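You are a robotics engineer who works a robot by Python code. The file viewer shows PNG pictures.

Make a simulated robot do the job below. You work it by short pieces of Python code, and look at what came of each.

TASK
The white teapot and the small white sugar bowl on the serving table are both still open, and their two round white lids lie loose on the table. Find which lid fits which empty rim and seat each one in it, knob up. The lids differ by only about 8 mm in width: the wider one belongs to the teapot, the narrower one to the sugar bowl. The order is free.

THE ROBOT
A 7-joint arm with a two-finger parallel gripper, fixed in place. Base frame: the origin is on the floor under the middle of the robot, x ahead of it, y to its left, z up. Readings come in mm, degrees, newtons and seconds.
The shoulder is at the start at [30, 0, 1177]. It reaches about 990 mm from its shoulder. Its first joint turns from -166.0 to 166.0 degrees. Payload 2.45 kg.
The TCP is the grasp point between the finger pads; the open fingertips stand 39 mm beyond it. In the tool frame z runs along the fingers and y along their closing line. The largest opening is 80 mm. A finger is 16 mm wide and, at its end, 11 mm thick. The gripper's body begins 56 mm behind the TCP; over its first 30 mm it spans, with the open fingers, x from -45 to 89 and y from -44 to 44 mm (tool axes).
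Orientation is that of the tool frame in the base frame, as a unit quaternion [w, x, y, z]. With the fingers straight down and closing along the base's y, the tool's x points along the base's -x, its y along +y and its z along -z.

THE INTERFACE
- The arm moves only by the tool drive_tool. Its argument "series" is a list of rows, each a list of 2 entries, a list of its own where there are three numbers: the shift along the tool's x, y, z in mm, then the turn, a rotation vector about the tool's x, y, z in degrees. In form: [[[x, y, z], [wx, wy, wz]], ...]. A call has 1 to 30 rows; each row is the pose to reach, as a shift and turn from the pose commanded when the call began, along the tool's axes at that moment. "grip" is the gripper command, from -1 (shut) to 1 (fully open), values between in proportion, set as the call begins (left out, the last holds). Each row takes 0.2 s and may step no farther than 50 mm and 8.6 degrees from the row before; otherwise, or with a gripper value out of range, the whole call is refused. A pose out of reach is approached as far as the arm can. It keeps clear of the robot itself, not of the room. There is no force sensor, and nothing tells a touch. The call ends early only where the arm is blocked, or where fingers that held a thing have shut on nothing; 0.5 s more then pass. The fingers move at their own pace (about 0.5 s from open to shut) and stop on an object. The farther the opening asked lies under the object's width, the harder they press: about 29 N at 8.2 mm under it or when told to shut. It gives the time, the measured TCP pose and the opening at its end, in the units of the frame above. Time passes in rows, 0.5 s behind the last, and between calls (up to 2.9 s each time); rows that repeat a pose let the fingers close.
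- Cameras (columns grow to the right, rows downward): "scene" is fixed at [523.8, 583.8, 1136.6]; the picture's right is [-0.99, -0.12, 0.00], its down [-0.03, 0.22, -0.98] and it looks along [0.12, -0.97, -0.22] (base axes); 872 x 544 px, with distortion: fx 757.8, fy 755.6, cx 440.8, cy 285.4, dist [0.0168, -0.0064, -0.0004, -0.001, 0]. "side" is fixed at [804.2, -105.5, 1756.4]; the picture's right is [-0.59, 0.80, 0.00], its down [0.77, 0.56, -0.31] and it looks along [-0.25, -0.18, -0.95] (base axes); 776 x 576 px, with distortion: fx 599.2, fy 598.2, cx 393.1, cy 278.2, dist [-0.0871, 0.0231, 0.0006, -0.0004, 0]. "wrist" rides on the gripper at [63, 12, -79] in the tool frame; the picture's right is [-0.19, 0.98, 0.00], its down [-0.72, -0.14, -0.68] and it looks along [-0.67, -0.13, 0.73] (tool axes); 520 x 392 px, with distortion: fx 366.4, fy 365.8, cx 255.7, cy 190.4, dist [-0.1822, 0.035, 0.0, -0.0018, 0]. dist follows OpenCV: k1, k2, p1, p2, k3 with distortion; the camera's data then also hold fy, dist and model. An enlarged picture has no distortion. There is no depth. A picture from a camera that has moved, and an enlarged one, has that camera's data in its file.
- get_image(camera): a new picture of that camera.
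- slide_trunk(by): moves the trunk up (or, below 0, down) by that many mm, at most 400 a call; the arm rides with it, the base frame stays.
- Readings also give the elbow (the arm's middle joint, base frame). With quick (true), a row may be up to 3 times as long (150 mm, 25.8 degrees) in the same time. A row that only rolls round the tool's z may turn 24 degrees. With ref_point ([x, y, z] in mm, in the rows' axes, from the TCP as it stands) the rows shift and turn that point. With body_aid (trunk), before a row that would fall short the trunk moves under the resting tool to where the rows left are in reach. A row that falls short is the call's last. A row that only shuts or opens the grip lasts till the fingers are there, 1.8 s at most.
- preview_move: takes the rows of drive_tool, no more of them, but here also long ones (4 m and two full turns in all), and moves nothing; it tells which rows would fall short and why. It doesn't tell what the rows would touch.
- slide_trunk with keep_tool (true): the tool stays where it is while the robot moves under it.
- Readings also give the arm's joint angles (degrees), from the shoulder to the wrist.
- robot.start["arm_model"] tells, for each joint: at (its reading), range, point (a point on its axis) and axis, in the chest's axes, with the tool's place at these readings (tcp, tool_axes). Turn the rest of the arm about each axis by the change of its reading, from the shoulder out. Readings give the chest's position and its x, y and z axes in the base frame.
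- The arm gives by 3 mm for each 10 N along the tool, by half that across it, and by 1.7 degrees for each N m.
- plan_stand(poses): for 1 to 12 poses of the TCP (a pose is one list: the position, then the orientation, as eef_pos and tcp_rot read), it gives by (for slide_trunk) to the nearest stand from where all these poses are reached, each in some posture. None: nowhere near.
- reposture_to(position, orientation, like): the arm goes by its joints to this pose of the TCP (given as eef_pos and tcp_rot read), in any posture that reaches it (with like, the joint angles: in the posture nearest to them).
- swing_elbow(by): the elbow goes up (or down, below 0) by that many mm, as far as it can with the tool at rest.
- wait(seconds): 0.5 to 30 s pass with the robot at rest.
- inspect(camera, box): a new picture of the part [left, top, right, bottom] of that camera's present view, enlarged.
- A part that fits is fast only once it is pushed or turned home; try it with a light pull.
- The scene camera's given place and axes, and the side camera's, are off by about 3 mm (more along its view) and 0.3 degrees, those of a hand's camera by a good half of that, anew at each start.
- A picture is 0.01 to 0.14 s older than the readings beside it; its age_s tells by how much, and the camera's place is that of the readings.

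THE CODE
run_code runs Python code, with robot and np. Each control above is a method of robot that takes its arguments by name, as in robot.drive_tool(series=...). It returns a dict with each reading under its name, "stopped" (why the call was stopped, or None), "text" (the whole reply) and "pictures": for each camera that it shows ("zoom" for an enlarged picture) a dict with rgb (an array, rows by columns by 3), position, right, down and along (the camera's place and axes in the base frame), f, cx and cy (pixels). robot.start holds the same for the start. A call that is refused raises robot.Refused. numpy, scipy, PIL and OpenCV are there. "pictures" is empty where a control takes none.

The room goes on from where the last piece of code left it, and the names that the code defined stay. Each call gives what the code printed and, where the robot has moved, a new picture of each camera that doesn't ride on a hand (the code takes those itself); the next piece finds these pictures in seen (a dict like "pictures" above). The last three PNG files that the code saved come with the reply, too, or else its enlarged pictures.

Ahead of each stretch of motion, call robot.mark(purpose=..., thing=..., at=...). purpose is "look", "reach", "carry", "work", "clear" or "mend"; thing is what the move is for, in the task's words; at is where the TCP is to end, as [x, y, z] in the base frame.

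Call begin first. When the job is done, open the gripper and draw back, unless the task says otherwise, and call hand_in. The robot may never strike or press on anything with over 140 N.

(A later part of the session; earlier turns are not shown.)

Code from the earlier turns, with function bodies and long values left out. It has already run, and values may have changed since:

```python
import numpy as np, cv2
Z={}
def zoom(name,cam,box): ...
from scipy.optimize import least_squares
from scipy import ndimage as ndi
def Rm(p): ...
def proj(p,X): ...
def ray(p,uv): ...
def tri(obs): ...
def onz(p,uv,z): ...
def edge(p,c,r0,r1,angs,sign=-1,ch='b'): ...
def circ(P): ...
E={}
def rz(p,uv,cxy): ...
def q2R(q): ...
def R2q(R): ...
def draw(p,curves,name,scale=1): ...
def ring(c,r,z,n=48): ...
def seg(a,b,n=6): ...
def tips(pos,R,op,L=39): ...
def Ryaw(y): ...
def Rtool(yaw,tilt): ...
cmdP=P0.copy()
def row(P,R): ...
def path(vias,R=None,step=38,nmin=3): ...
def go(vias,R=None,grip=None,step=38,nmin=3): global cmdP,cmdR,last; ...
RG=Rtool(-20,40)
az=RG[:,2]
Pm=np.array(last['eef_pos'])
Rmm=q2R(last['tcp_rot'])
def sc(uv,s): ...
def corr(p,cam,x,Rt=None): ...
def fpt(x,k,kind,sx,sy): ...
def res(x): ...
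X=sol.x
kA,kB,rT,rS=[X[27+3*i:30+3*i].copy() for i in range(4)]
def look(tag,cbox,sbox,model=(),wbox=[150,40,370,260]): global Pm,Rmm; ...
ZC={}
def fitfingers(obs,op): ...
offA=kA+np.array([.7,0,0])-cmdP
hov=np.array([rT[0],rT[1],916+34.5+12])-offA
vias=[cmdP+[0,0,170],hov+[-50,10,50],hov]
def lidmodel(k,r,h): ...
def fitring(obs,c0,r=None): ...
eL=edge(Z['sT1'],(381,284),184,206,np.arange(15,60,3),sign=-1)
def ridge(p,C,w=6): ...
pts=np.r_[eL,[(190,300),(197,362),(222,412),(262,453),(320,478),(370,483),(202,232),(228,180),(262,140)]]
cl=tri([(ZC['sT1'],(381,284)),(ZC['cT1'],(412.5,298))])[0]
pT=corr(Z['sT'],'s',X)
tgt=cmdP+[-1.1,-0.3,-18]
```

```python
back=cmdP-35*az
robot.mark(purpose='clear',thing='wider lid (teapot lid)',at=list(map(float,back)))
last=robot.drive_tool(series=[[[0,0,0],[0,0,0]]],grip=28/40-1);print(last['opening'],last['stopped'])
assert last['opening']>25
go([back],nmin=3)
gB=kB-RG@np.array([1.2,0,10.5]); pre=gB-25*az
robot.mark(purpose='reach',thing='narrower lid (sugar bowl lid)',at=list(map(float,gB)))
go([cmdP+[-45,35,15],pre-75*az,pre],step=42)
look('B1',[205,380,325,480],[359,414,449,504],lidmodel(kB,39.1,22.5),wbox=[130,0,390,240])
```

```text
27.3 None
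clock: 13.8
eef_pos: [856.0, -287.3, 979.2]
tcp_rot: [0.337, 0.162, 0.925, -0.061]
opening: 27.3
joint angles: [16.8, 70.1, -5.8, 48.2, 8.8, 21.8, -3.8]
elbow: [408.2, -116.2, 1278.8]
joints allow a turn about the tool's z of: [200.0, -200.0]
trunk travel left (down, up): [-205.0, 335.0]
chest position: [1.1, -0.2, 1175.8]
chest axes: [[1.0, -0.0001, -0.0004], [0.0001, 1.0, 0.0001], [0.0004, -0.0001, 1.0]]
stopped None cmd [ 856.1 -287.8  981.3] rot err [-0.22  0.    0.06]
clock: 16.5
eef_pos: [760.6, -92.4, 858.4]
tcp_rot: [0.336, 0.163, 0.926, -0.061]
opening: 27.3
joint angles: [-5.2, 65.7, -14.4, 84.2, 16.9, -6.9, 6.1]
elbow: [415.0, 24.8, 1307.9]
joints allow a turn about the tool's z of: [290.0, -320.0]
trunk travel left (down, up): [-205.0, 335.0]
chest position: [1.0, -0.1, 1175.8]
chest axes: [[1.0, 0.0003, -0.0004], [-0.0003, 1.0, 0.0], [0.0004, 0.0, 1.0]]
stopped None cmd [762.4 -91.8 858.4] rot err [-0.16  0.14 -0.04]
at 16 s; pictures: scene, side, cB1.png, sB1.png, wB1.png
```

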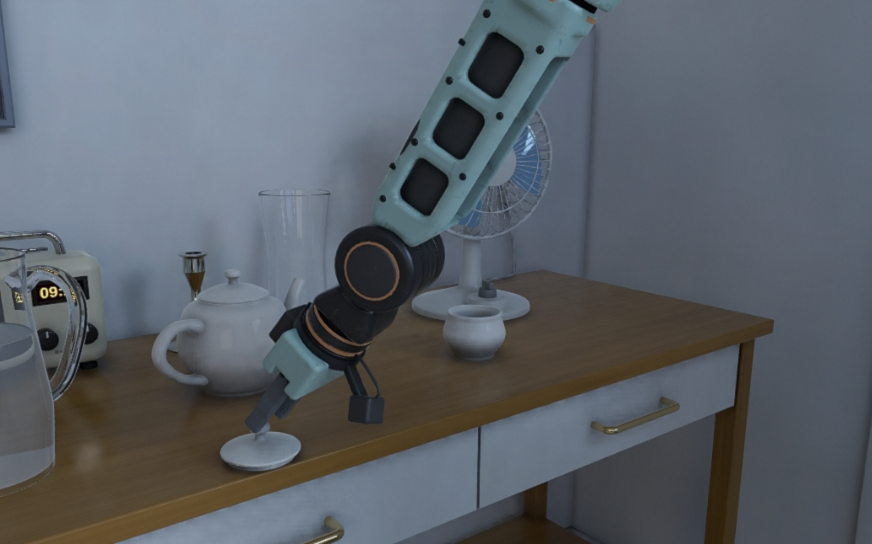

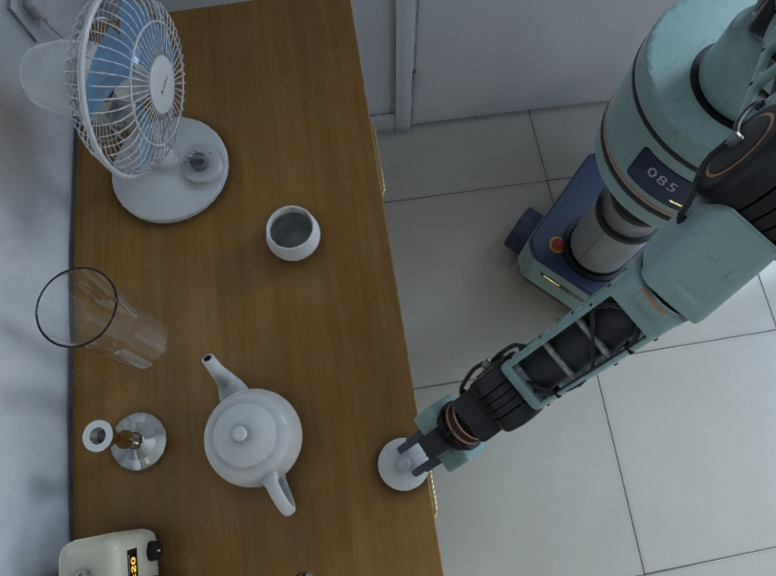

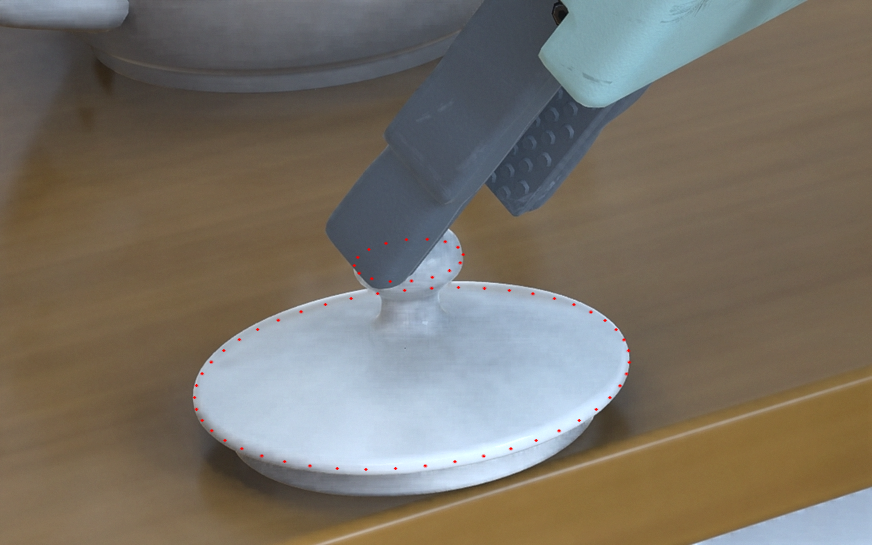

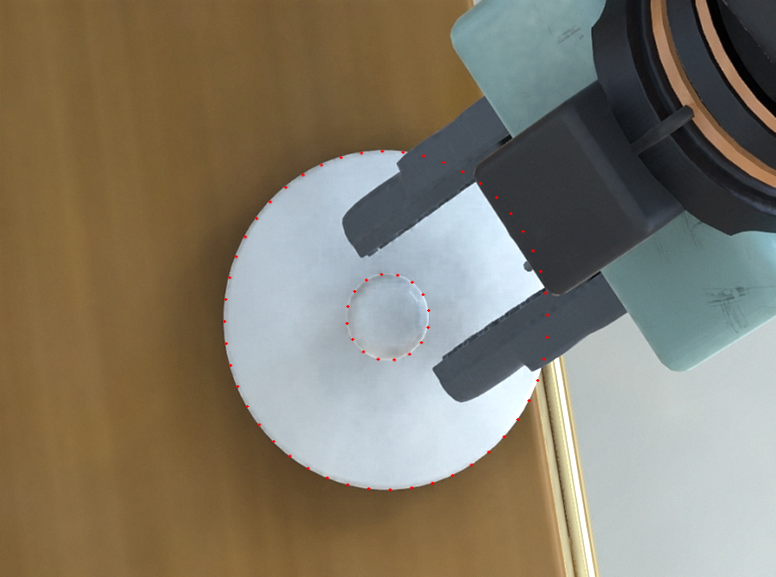

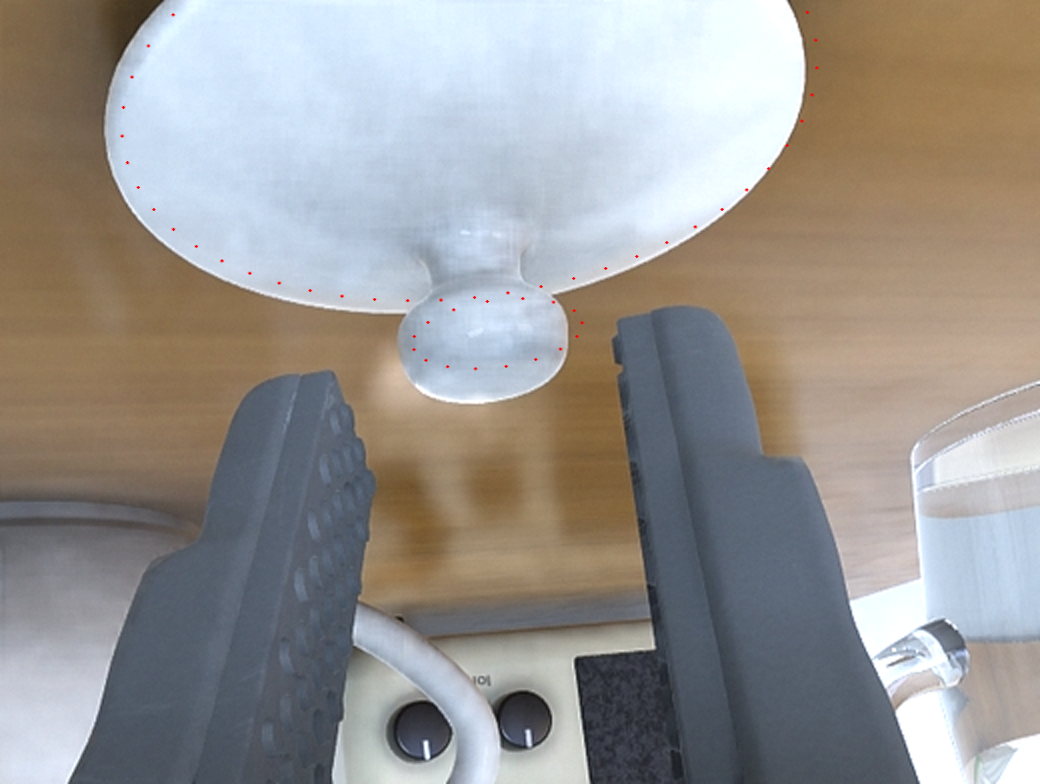

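```python
v=fitfingers([('cB1','tip',1,-1,(515,217)),('sB1','tip',-1,-1,(361,258)),('sB1','tip',-1,1,(432,369)),('wB1','tip',1,-1,sc((333,370),2)),('wB1','tip',1,1,sc((617,319),2)),('wB1','obj',kB,0,sc((483,337),2))],27.3)
print('knob in tool',Rmm.T@(kB-Pm-v[:3]), RG.T@(kB-cmdP))
```

```text
[ 2.39  0.9  -0.83 21.56] [-0.4  -0.71  0.1  -0.17 -0.51 -1.06 -2.09 -0.53 -1.24 -0.66 -1.12  1.  ]
knob in tool [ 0.97 -0.37 34.51] [ 1.2 -0.  35.5]
at 16 s; pictures: none, as the robot has not moved
```

```python
go([cmdP+RG@np.array([-0.3,-0.3,23])],nmin=4)
go([cmdP+RG@np.array([0.4,0,2.5])],grip=-1,nmin=4)
look('B2',[205,380,325,480],[359,414,449,504],lidmodel(kB,39.1,22.5),wbox=[110,0,390,240])
```

```text
clock: 17.7
eef_pos: [777.1, -97.3, 840.0]
tcp_rot: [0.336, 0.163, 0.926, -0.061]
opening: 27.3
joint angles: [-4.4, 69.1, -14.5, 79.4, 17.0, -5.5, 6.2]
elbow: [421.3, 21.7, 1285.4]
joints allow a turn about the tool's z of: [290.0, -320.0]
trunk travel left (down, up): [-205.0, 335.0]
chest position: [1.1, -0.1, 1175.8]
chest axes: [[1.0, 0.0002, -0.0004], [-0.0002, 1.0, 0.0], [0.0004, 0.0, 1.0]]
stopped None cmd [776.4 -97.2 841. ] rot err [-0.16  0.14 -0.04]
clock: 19.1
eef_pos: [777.1, -97.0, 840.8]
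tcp_rot: [0.336, 0.162, 0.926, -0.063]
opening: 19.4
joint angles: [-4.7, 69.4, -14.9, 79.1, 17.2, -5.3, 6.2]
elbow: [424.8, 24.5, 1283.5]
joints allow a turn about the tool's z of: [290.0, -320.0]
trunk travel left (down, up): [-205.0, 335.0]
chest position: [0.8, 0.0, 1175.8]
chest axes: [[1.0, -0.0002, 0.0], [0.0002, 1.0, -0.0001], [0.0, 0.0001, 1.0]]
stopped None cmd [777.6 -97.6 838.8] rot err [-0.41  0.19 -0.01]
at 19 s; pictures: scene, side, cB2.png, sB2.png, wB2.png
```

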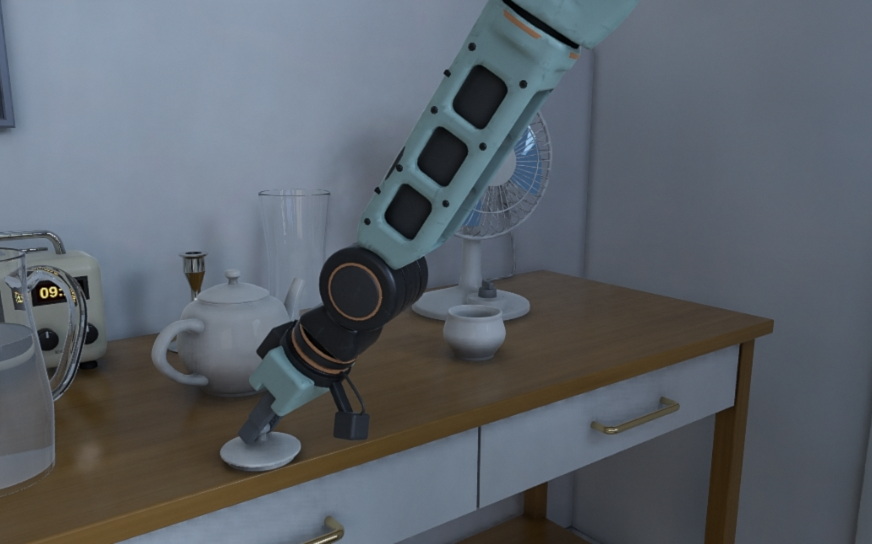

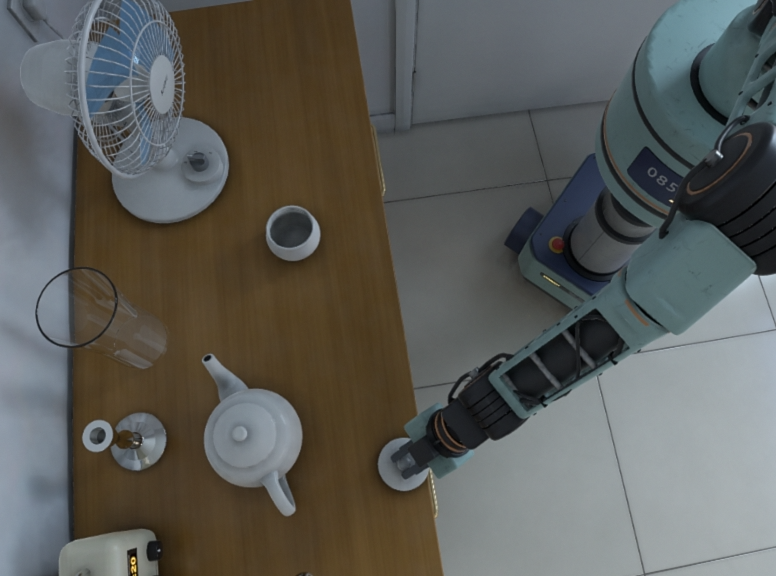

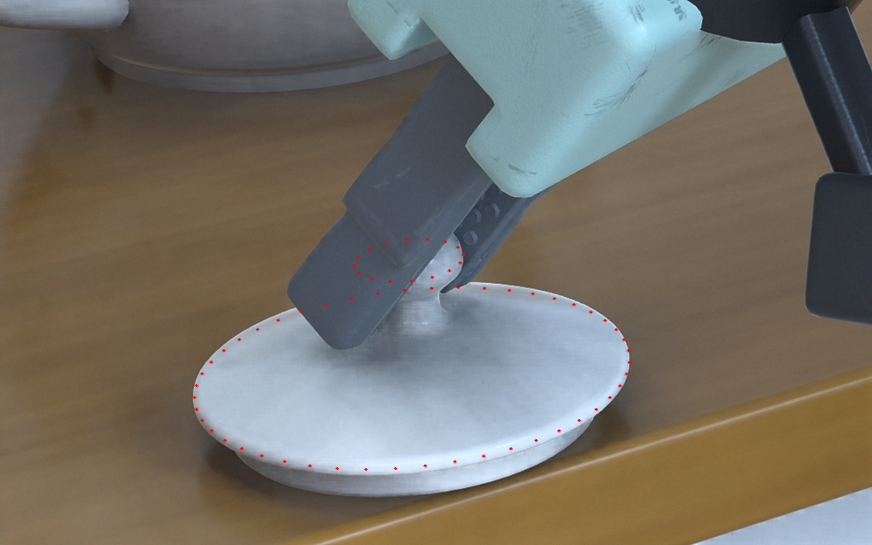

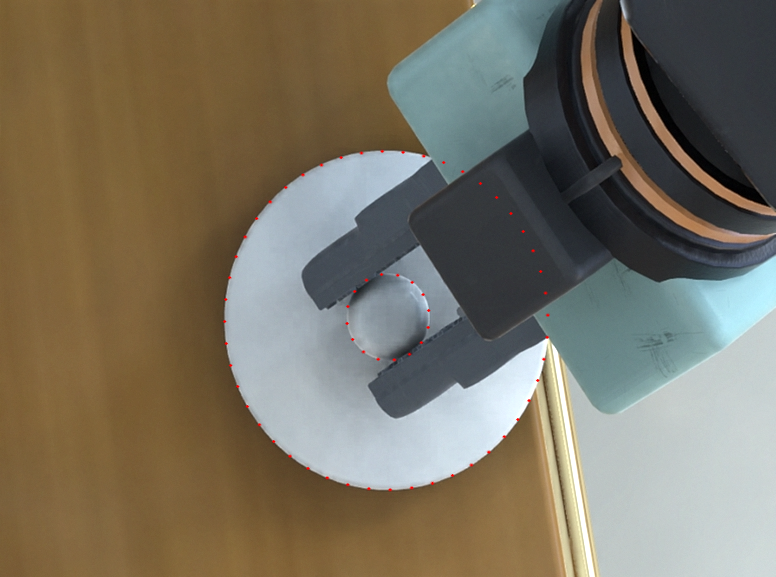

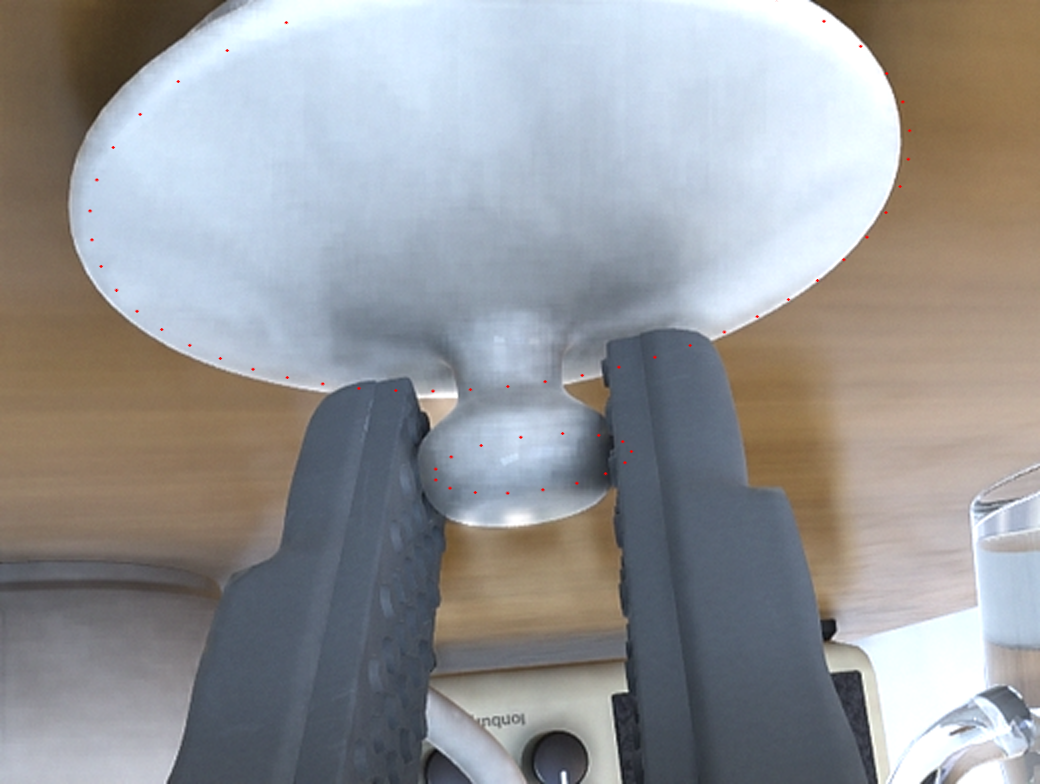

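```python
offB=kB-cmdP-[0,0,1]
hov=np.array([rS[0],rS[1],864+31+12])-offB
vias=[cmdP+[0,0,110],hov+[15,30,50],hov]
print([(round(np.hypot(*((P+offB)[:2]-rS[:2]))),round((P+offB)[2]-31)) for P,_ in path(vias)])
t=robot.preview_move(series=[row(*x) for x in path(vias)])['text'];print(t);assert 'every row' in t
robot.mark(purpose='carry',thing='narrower lid (sugar bowl lid)',at=list(map(float,hov-[0,0,19])))
go(vias)
look('S1',[424,262,524,342],[250,186,330,266],[],wbox=[110,0,390,240])
```

```text
[(410, 803), (407, 814), (399, 830), (382, 846), (357, 861), (328, 873), (294, 883), (259, 891), (221, 897), (184, 901), (147, 902), (112, 902), (80, 901), (52, 897), (29, 892), (12, 886), (3, 879), (0, 876)]
every row is in reach
clock: 23.1
eef_pos: [592.3, -462.4, 917.0]
tcp_rot: [0.336, 0.162, 0.926, -0.061]
opening: 19.4
joint angles: [59.3, 60.2, 23.4, 88.6, -20.7, -1.8, -12.8]
elbow: [235.3, -307.8, 1345.5]
joints allow a turn about the tool's z of: [330.0, -240.0]
trunk travel left (down, up): [-205.0, 335.0]
chest position: [1.0, -0.4, 1175.8]
chest axes: [[1.0, 0.0002, -0.0003], [-0.0002, 1.0, 0.0002], [0.0003, -0.0002, 1.0]]
stopped None cmd [ 591.  -462.5  916.4] rot err [-0.2   0.15  0.07]
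at 23 s; pictures: scene, side, cS1.png, sS1.png, wS1.png
```

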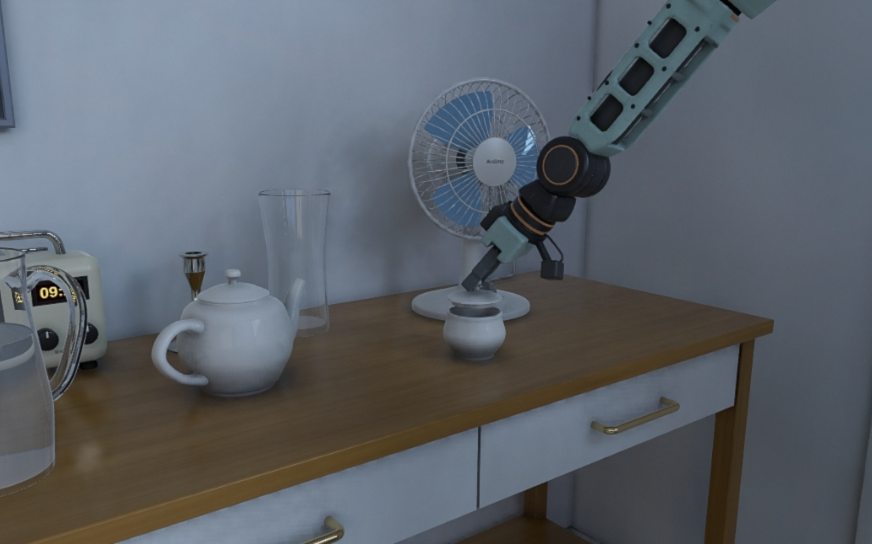

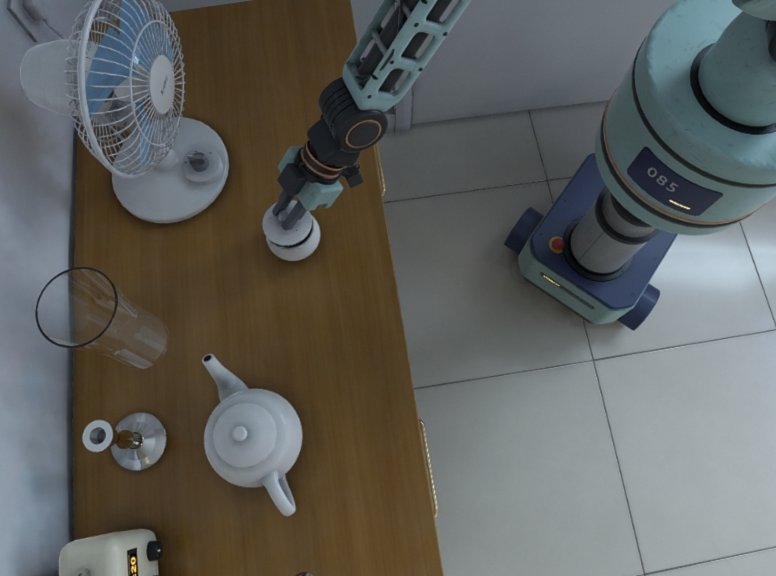

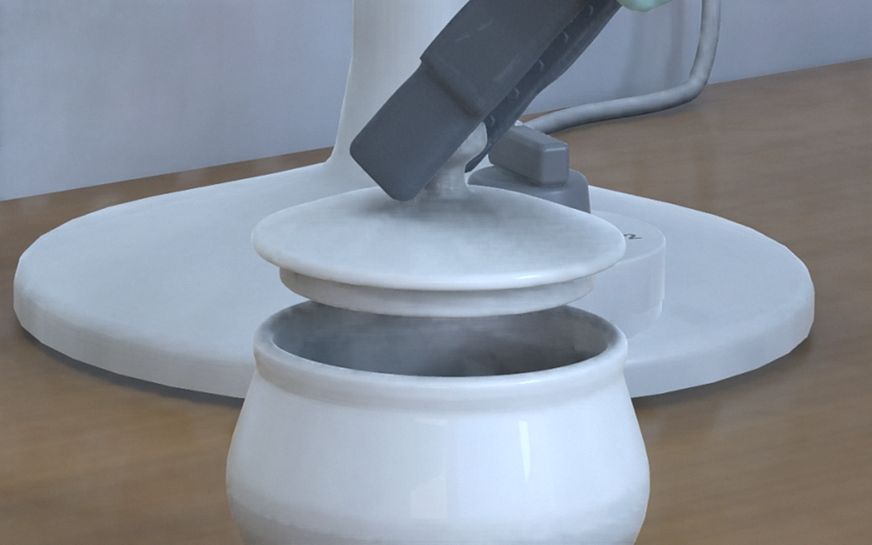

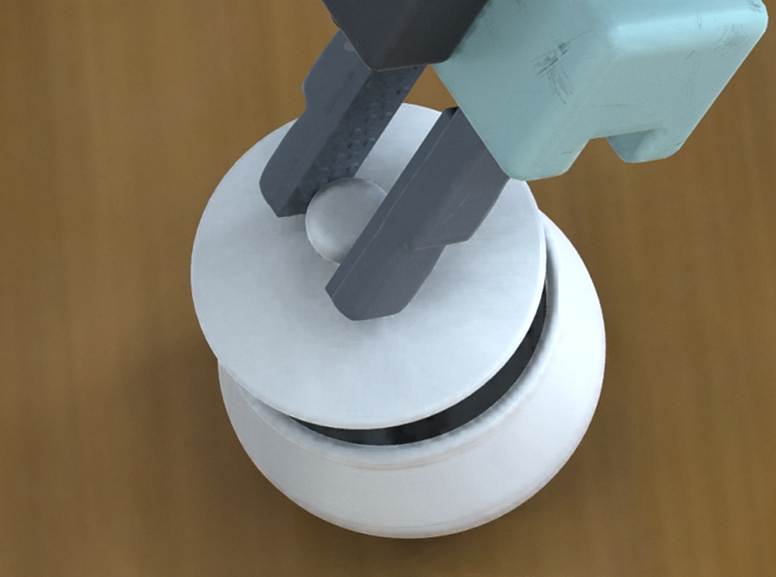

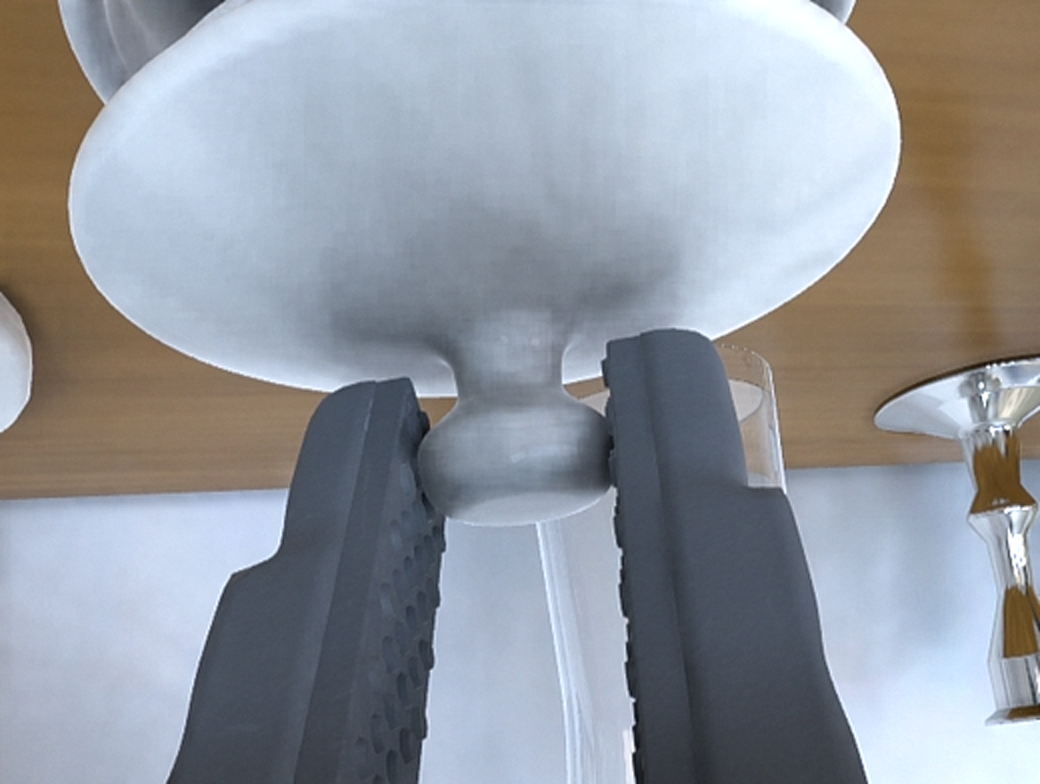

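```python
eL=np.r_[edge(Z['sS1'],(368,265),150,190,np.arange(150,235,3),sign=-1),edge(Z['sS1'],(368,265),150,180,np.arange(20,105,3),sign=-1)]
print('lid scene',rz(ZC['cS1'],[(251,238),(626,244),(280,277),(593,284)],rS[:2]))
print('rim scene',rz(ZC['cS1'],[(253,344),(628,349)],rS[:2]))
pS=corr(Z['sS'],'s',X)
for z in (882,883,884,885): print(z,circ(onz(ZC['sS1'],eL,z)))
for z in (860,861,862,863): print(z,circ(onz(pS,E['sS'],z)),circ(onz(pS,E['sSi'],z)))
```

```text
lid scene [[ 40.  884.2]
 [-38.4 884.3]
 [ 33.8 875.8]
 [-31.7 875.5]]
rim scene [[ 39.4 861.3]
 [-39.3 861.7]]
882 (array([ 596.55, -466.24,   39.55]), np.float64(0.043))
883 (array([ 596.78, -465.83,   39.51]), np.float64(0.043))
884 (array([ 597.02, -465.42,   39.46]), np.float64(0.043))
885 (array([ 597.26, -465.01,   39.42]), np.float64(0.043))
860 (array([ 595.71, -464.83,   39.74]), np.float64(0.031)) (array([ 595.48, -465.76,   35.62]), np.float64(0.054))
861 (array([ 595.94, -464.43,   39.7 ]), np.float64(0.031)) (array([ 595.71, -465.36,   35.59]), np.float64(0.054))
862 (array([ 596.18, -464.03,   39.66]), np.float64(0.031)) (array([ 595.95, -464.96,   35.55]), np.float64(0.054))
863 (array([ 596.41, -463.63,   39.61]), np.float64(0.031)) (array([ 596.18, -464.56,   35.51]), np.float64(0.053))
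at 23 s; pictures: none, as the robot has not moved
```

```python
tgt=cmdP+[-0.9,0.9,-19]
robot.mark(purpose='carry',thing='narrower lid (sugar bowl lid)',at=list(map(float,tgt)))
go([cmdP+[-0.9,0.9,-4],tgt],nmin=5)
look('S2',[424,262,524,342],[250,186,330,266],[],wbox=[110,0,390,240])
```

```text
clock: 24.3
eef_pos: [591.8, -462.7, 898.6]
tcp_rot: [0.338, 0.161, 0.925, -0.061]
opening: 19.4
joint angles: [58.8, 62.1, 22.6, 88.1, -20.9, -3.2, -13.0]
elbow: [234.4, -312.9, 1333.2]
joints allow a turn about the tool's z of: [330.0, -290.0]
trunk travel left (down, up): [-205.0, 335.0]
chest position: [0.9, -0.2, 1175.8]
chest axes: [[1.0, 0.0002, -0.0002], [-0.0002, 1.0, 0.0001], [0.0002, -0.0001, 1.0]]
stopped None cmd [ 590.1 -461.6  897.4] rot err [-0.28 -0.1   0.17]
at 24 s; pictures: scene, side, cS2.png, sS2.png, wS2.png
```

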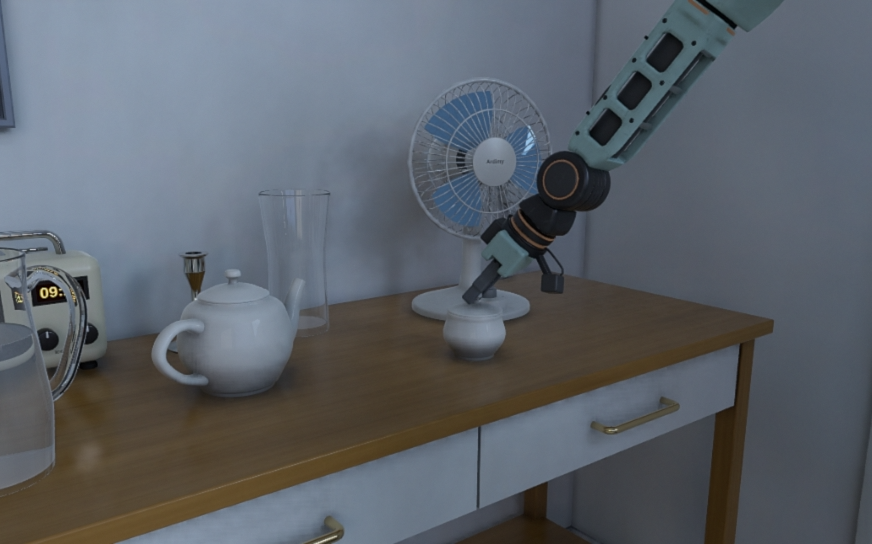

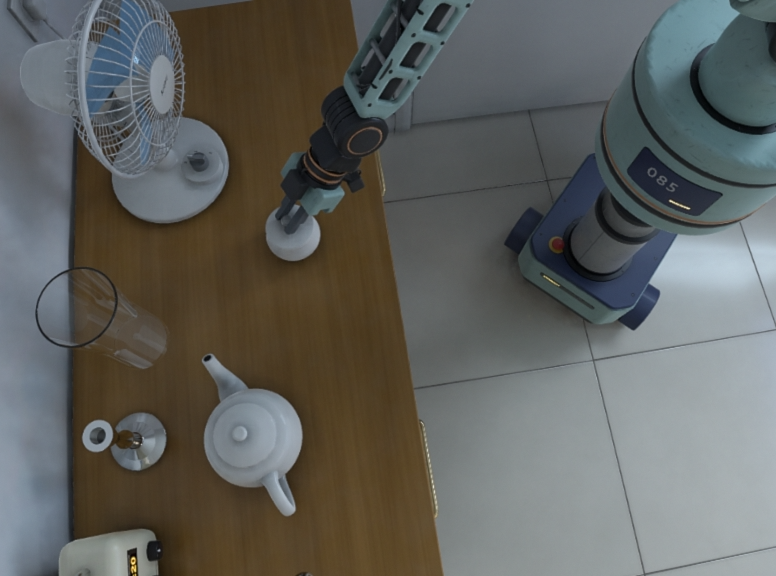

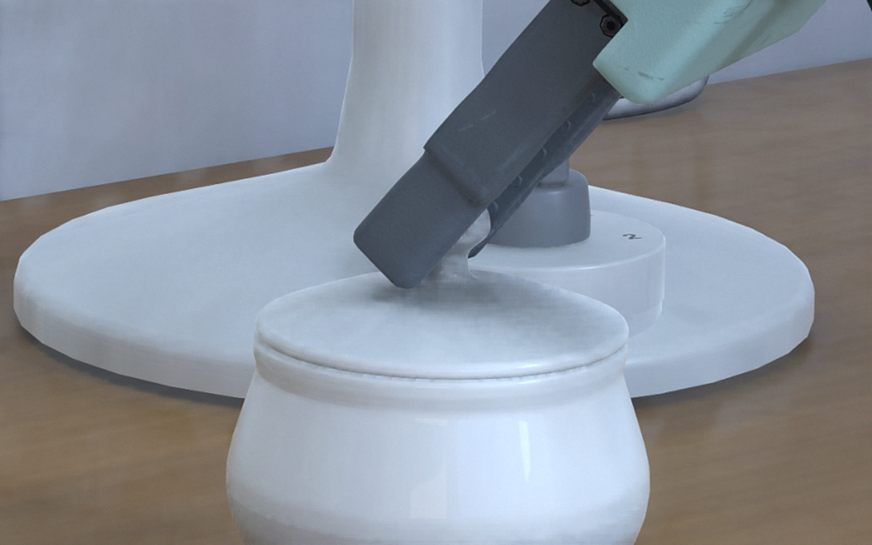

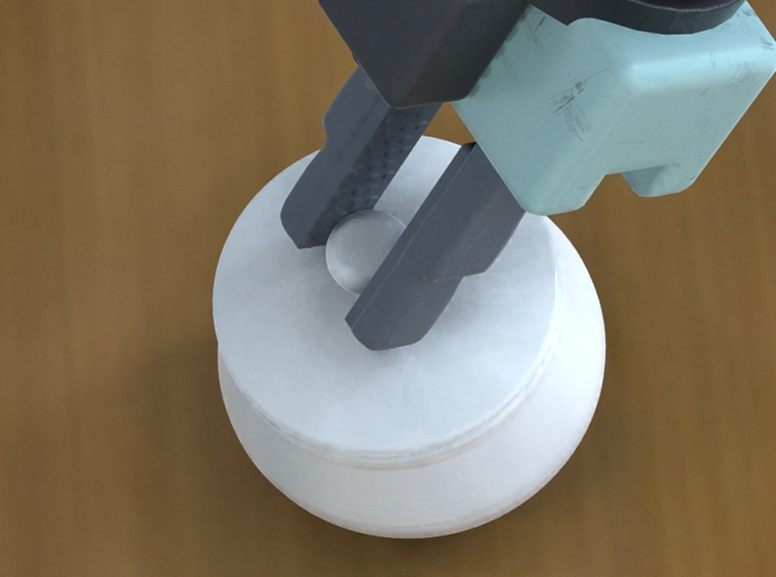

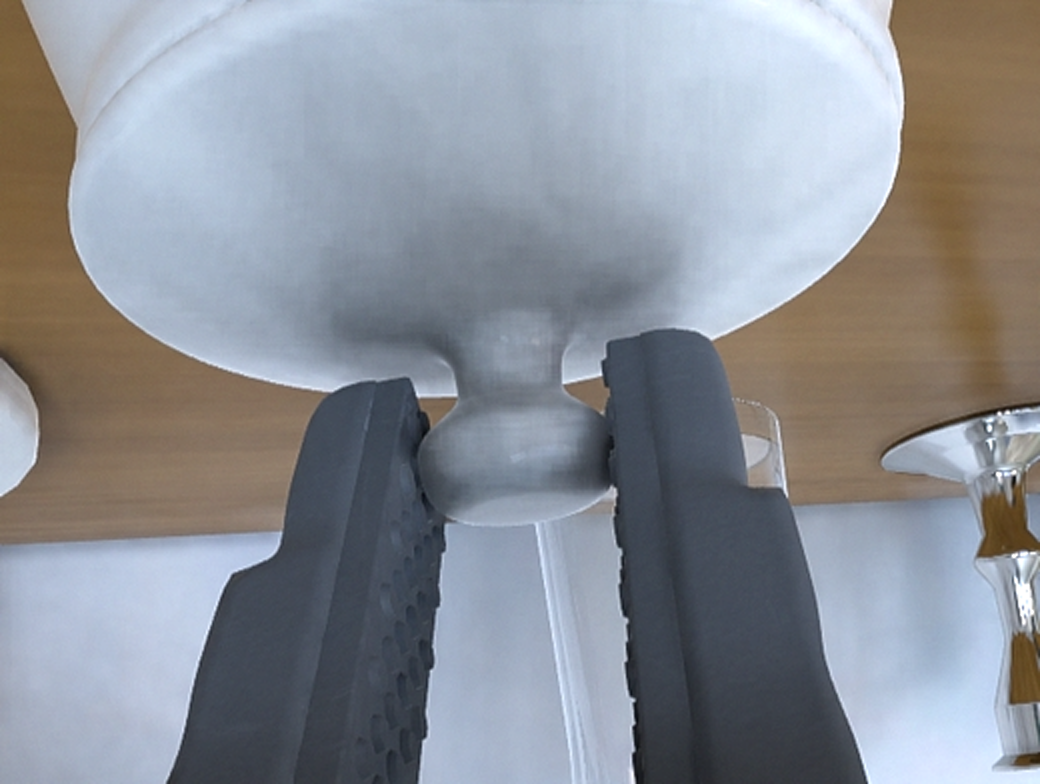

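```python
end=cmdP-150*az
robot.mark(purpose='clear',thing='narrower lid (sugar bowl lid)',at=list(map(float,end)))
last=robot.drive_tool(series=[[[0,0,0],[0,0,0]]],grip=28/40-1);print(last['opening'],last['stopped'])
assert last['opening']>25
go([cmdP-40*az],nmin=3)
go([end],grip=1,step=42)
zoom('fT','scene',[145,255,315,405]);zoom('fS','scene',[424,280,524,368]);zoom('fU','side',[170,190,370,520])
for n in ('fT','fS','fU'): draw(Z[n],[],n)
```

```text
28.0 None
clock: 26.5
eef_pos: [566.5, -452.7, 926.7]
tcp_rot: [0.336, 0.163, 0.926, -0.058]
opening: 28.3
joint angles: [61.4, 57.0, 23.7, 94.4, -20.9, -3.8, -12.8]
elbow: [216.3, -307.4, 1367.5]
joints allow a turn about the tool's z of: [330.0, -290.0]
trunk travel left (down, up): [-205.0, 335.0]
chest position: [1.1, -0.2, 1175.8]
chest axes: [[1.0, -0.0002, -0.0003], [0.0002, 1.0, 0.0001], [0.0003, -0.0001, 1.0]]
stopped None cmd [ 565.9 -452.8  928. ] rot err [0.16 0.09 0.08]
clock: 28.2
eef_pos: [499.9, -429.1, 1010.0]
tcp_rot: [0.336, 0.164, 0.926, -0.058]
opening: 79.9
joint angles: [71.2, 43.5, 30.1, 109.1, -21.7, -3.0, -12.5]
elbow: [147.2, -281.6, 1445.7]
joints allow a turn about the tool's z of: [330.0, -230.0]
trunk travel left (down, up): [-205.0, 335.0]
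chest position: [0.9, -0.3, 1175.8]
chest axes: [[1.0, 0.0005, -0.0003], [-0.0005, 1.0, 0.0002], [0.0003, -0.0002, 1.0]]
stopped None cmd [ 499.5 -428.6 1012.3] rot err [ 0.2   0.08 -0.03]
fT {'position': array([ 523.8,  583.8, 1136.6]), 'right': array([-0.99, -0.12,  0.  ]), 'down': array([-0.03,  0.22, -0.98]), 'along': array([ 0.12, -0.97, -0.22]), 'f': 2748.6, 'cx': 1198.3, 'cy': 110.3, 'age_s': 0.139, 'rgb': (545, 872, 3)}
fS {'position': array([ 523.8,  583.8, 1136.6]), 'right': array([-0.99, -0.12,  0.  ]), 'down': array([-0.03,  0.22, -0.98]), 'along': array([ 0.12, -0.97, -0.22]), 'f': 4679.9, 'cx': 230.9, 'cy': 33.2, 'age_s': 0.139, 'rgb': (545, 872, 3)}
fU {'position': array([ 804.2, -105.5, 1756.4]), 'right': array([-0.59,  0.8 ,  0.  ]), 'down': array([ 0.77,  0.56, -0.31]), 'along': array([-0.25, -0.18, -0.95]), 'f': 1023.8, 'cx': 603.0, 'cy': 153.1, 'age_s': 0.134, 'rgb': (577, 776, 3)}
at 28 s; pictures: scene, side, fT.png, fS.png, fU.png
```

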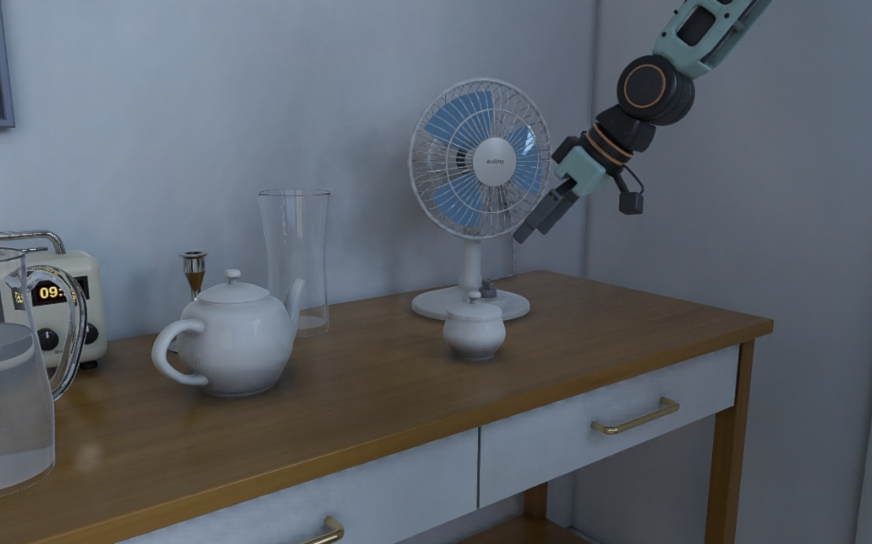

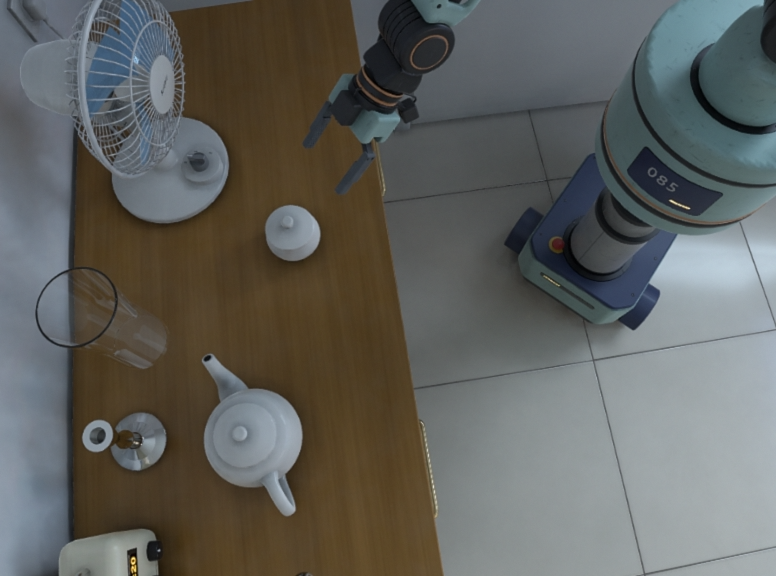

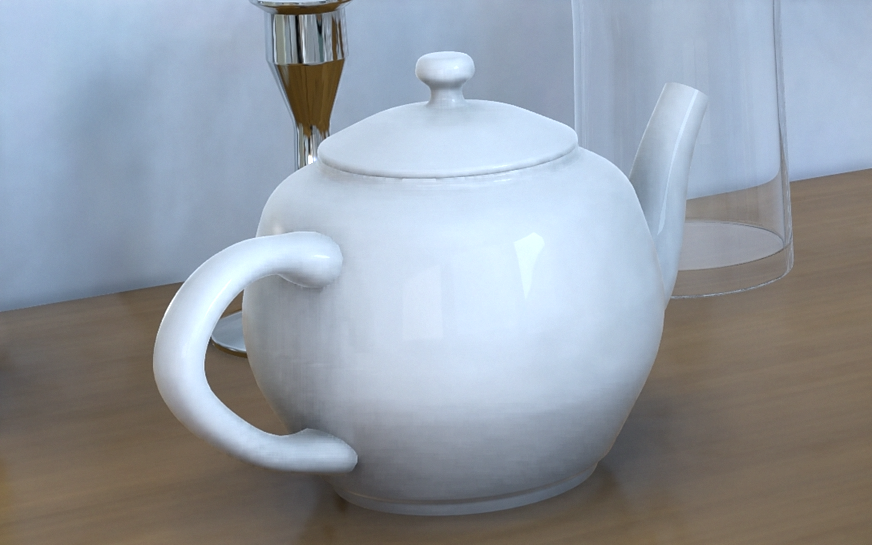

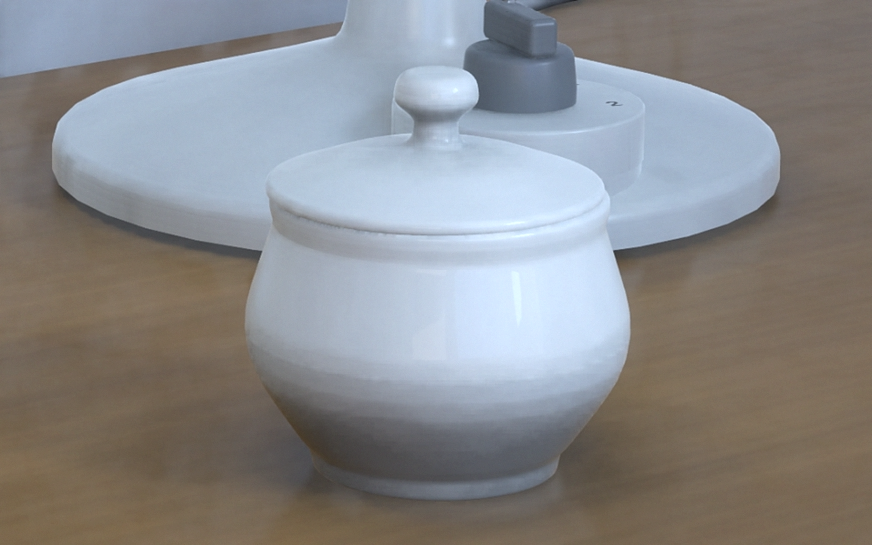

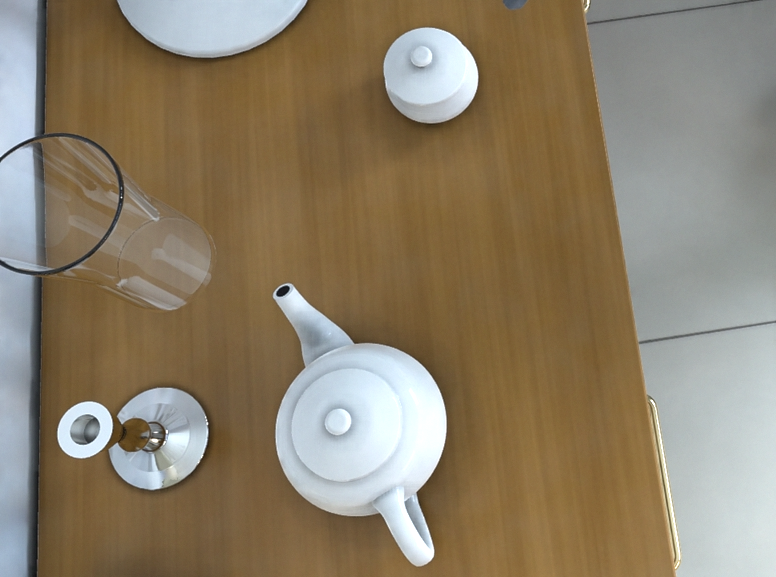

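Request:
hand_in()

```text
Handed in.
```

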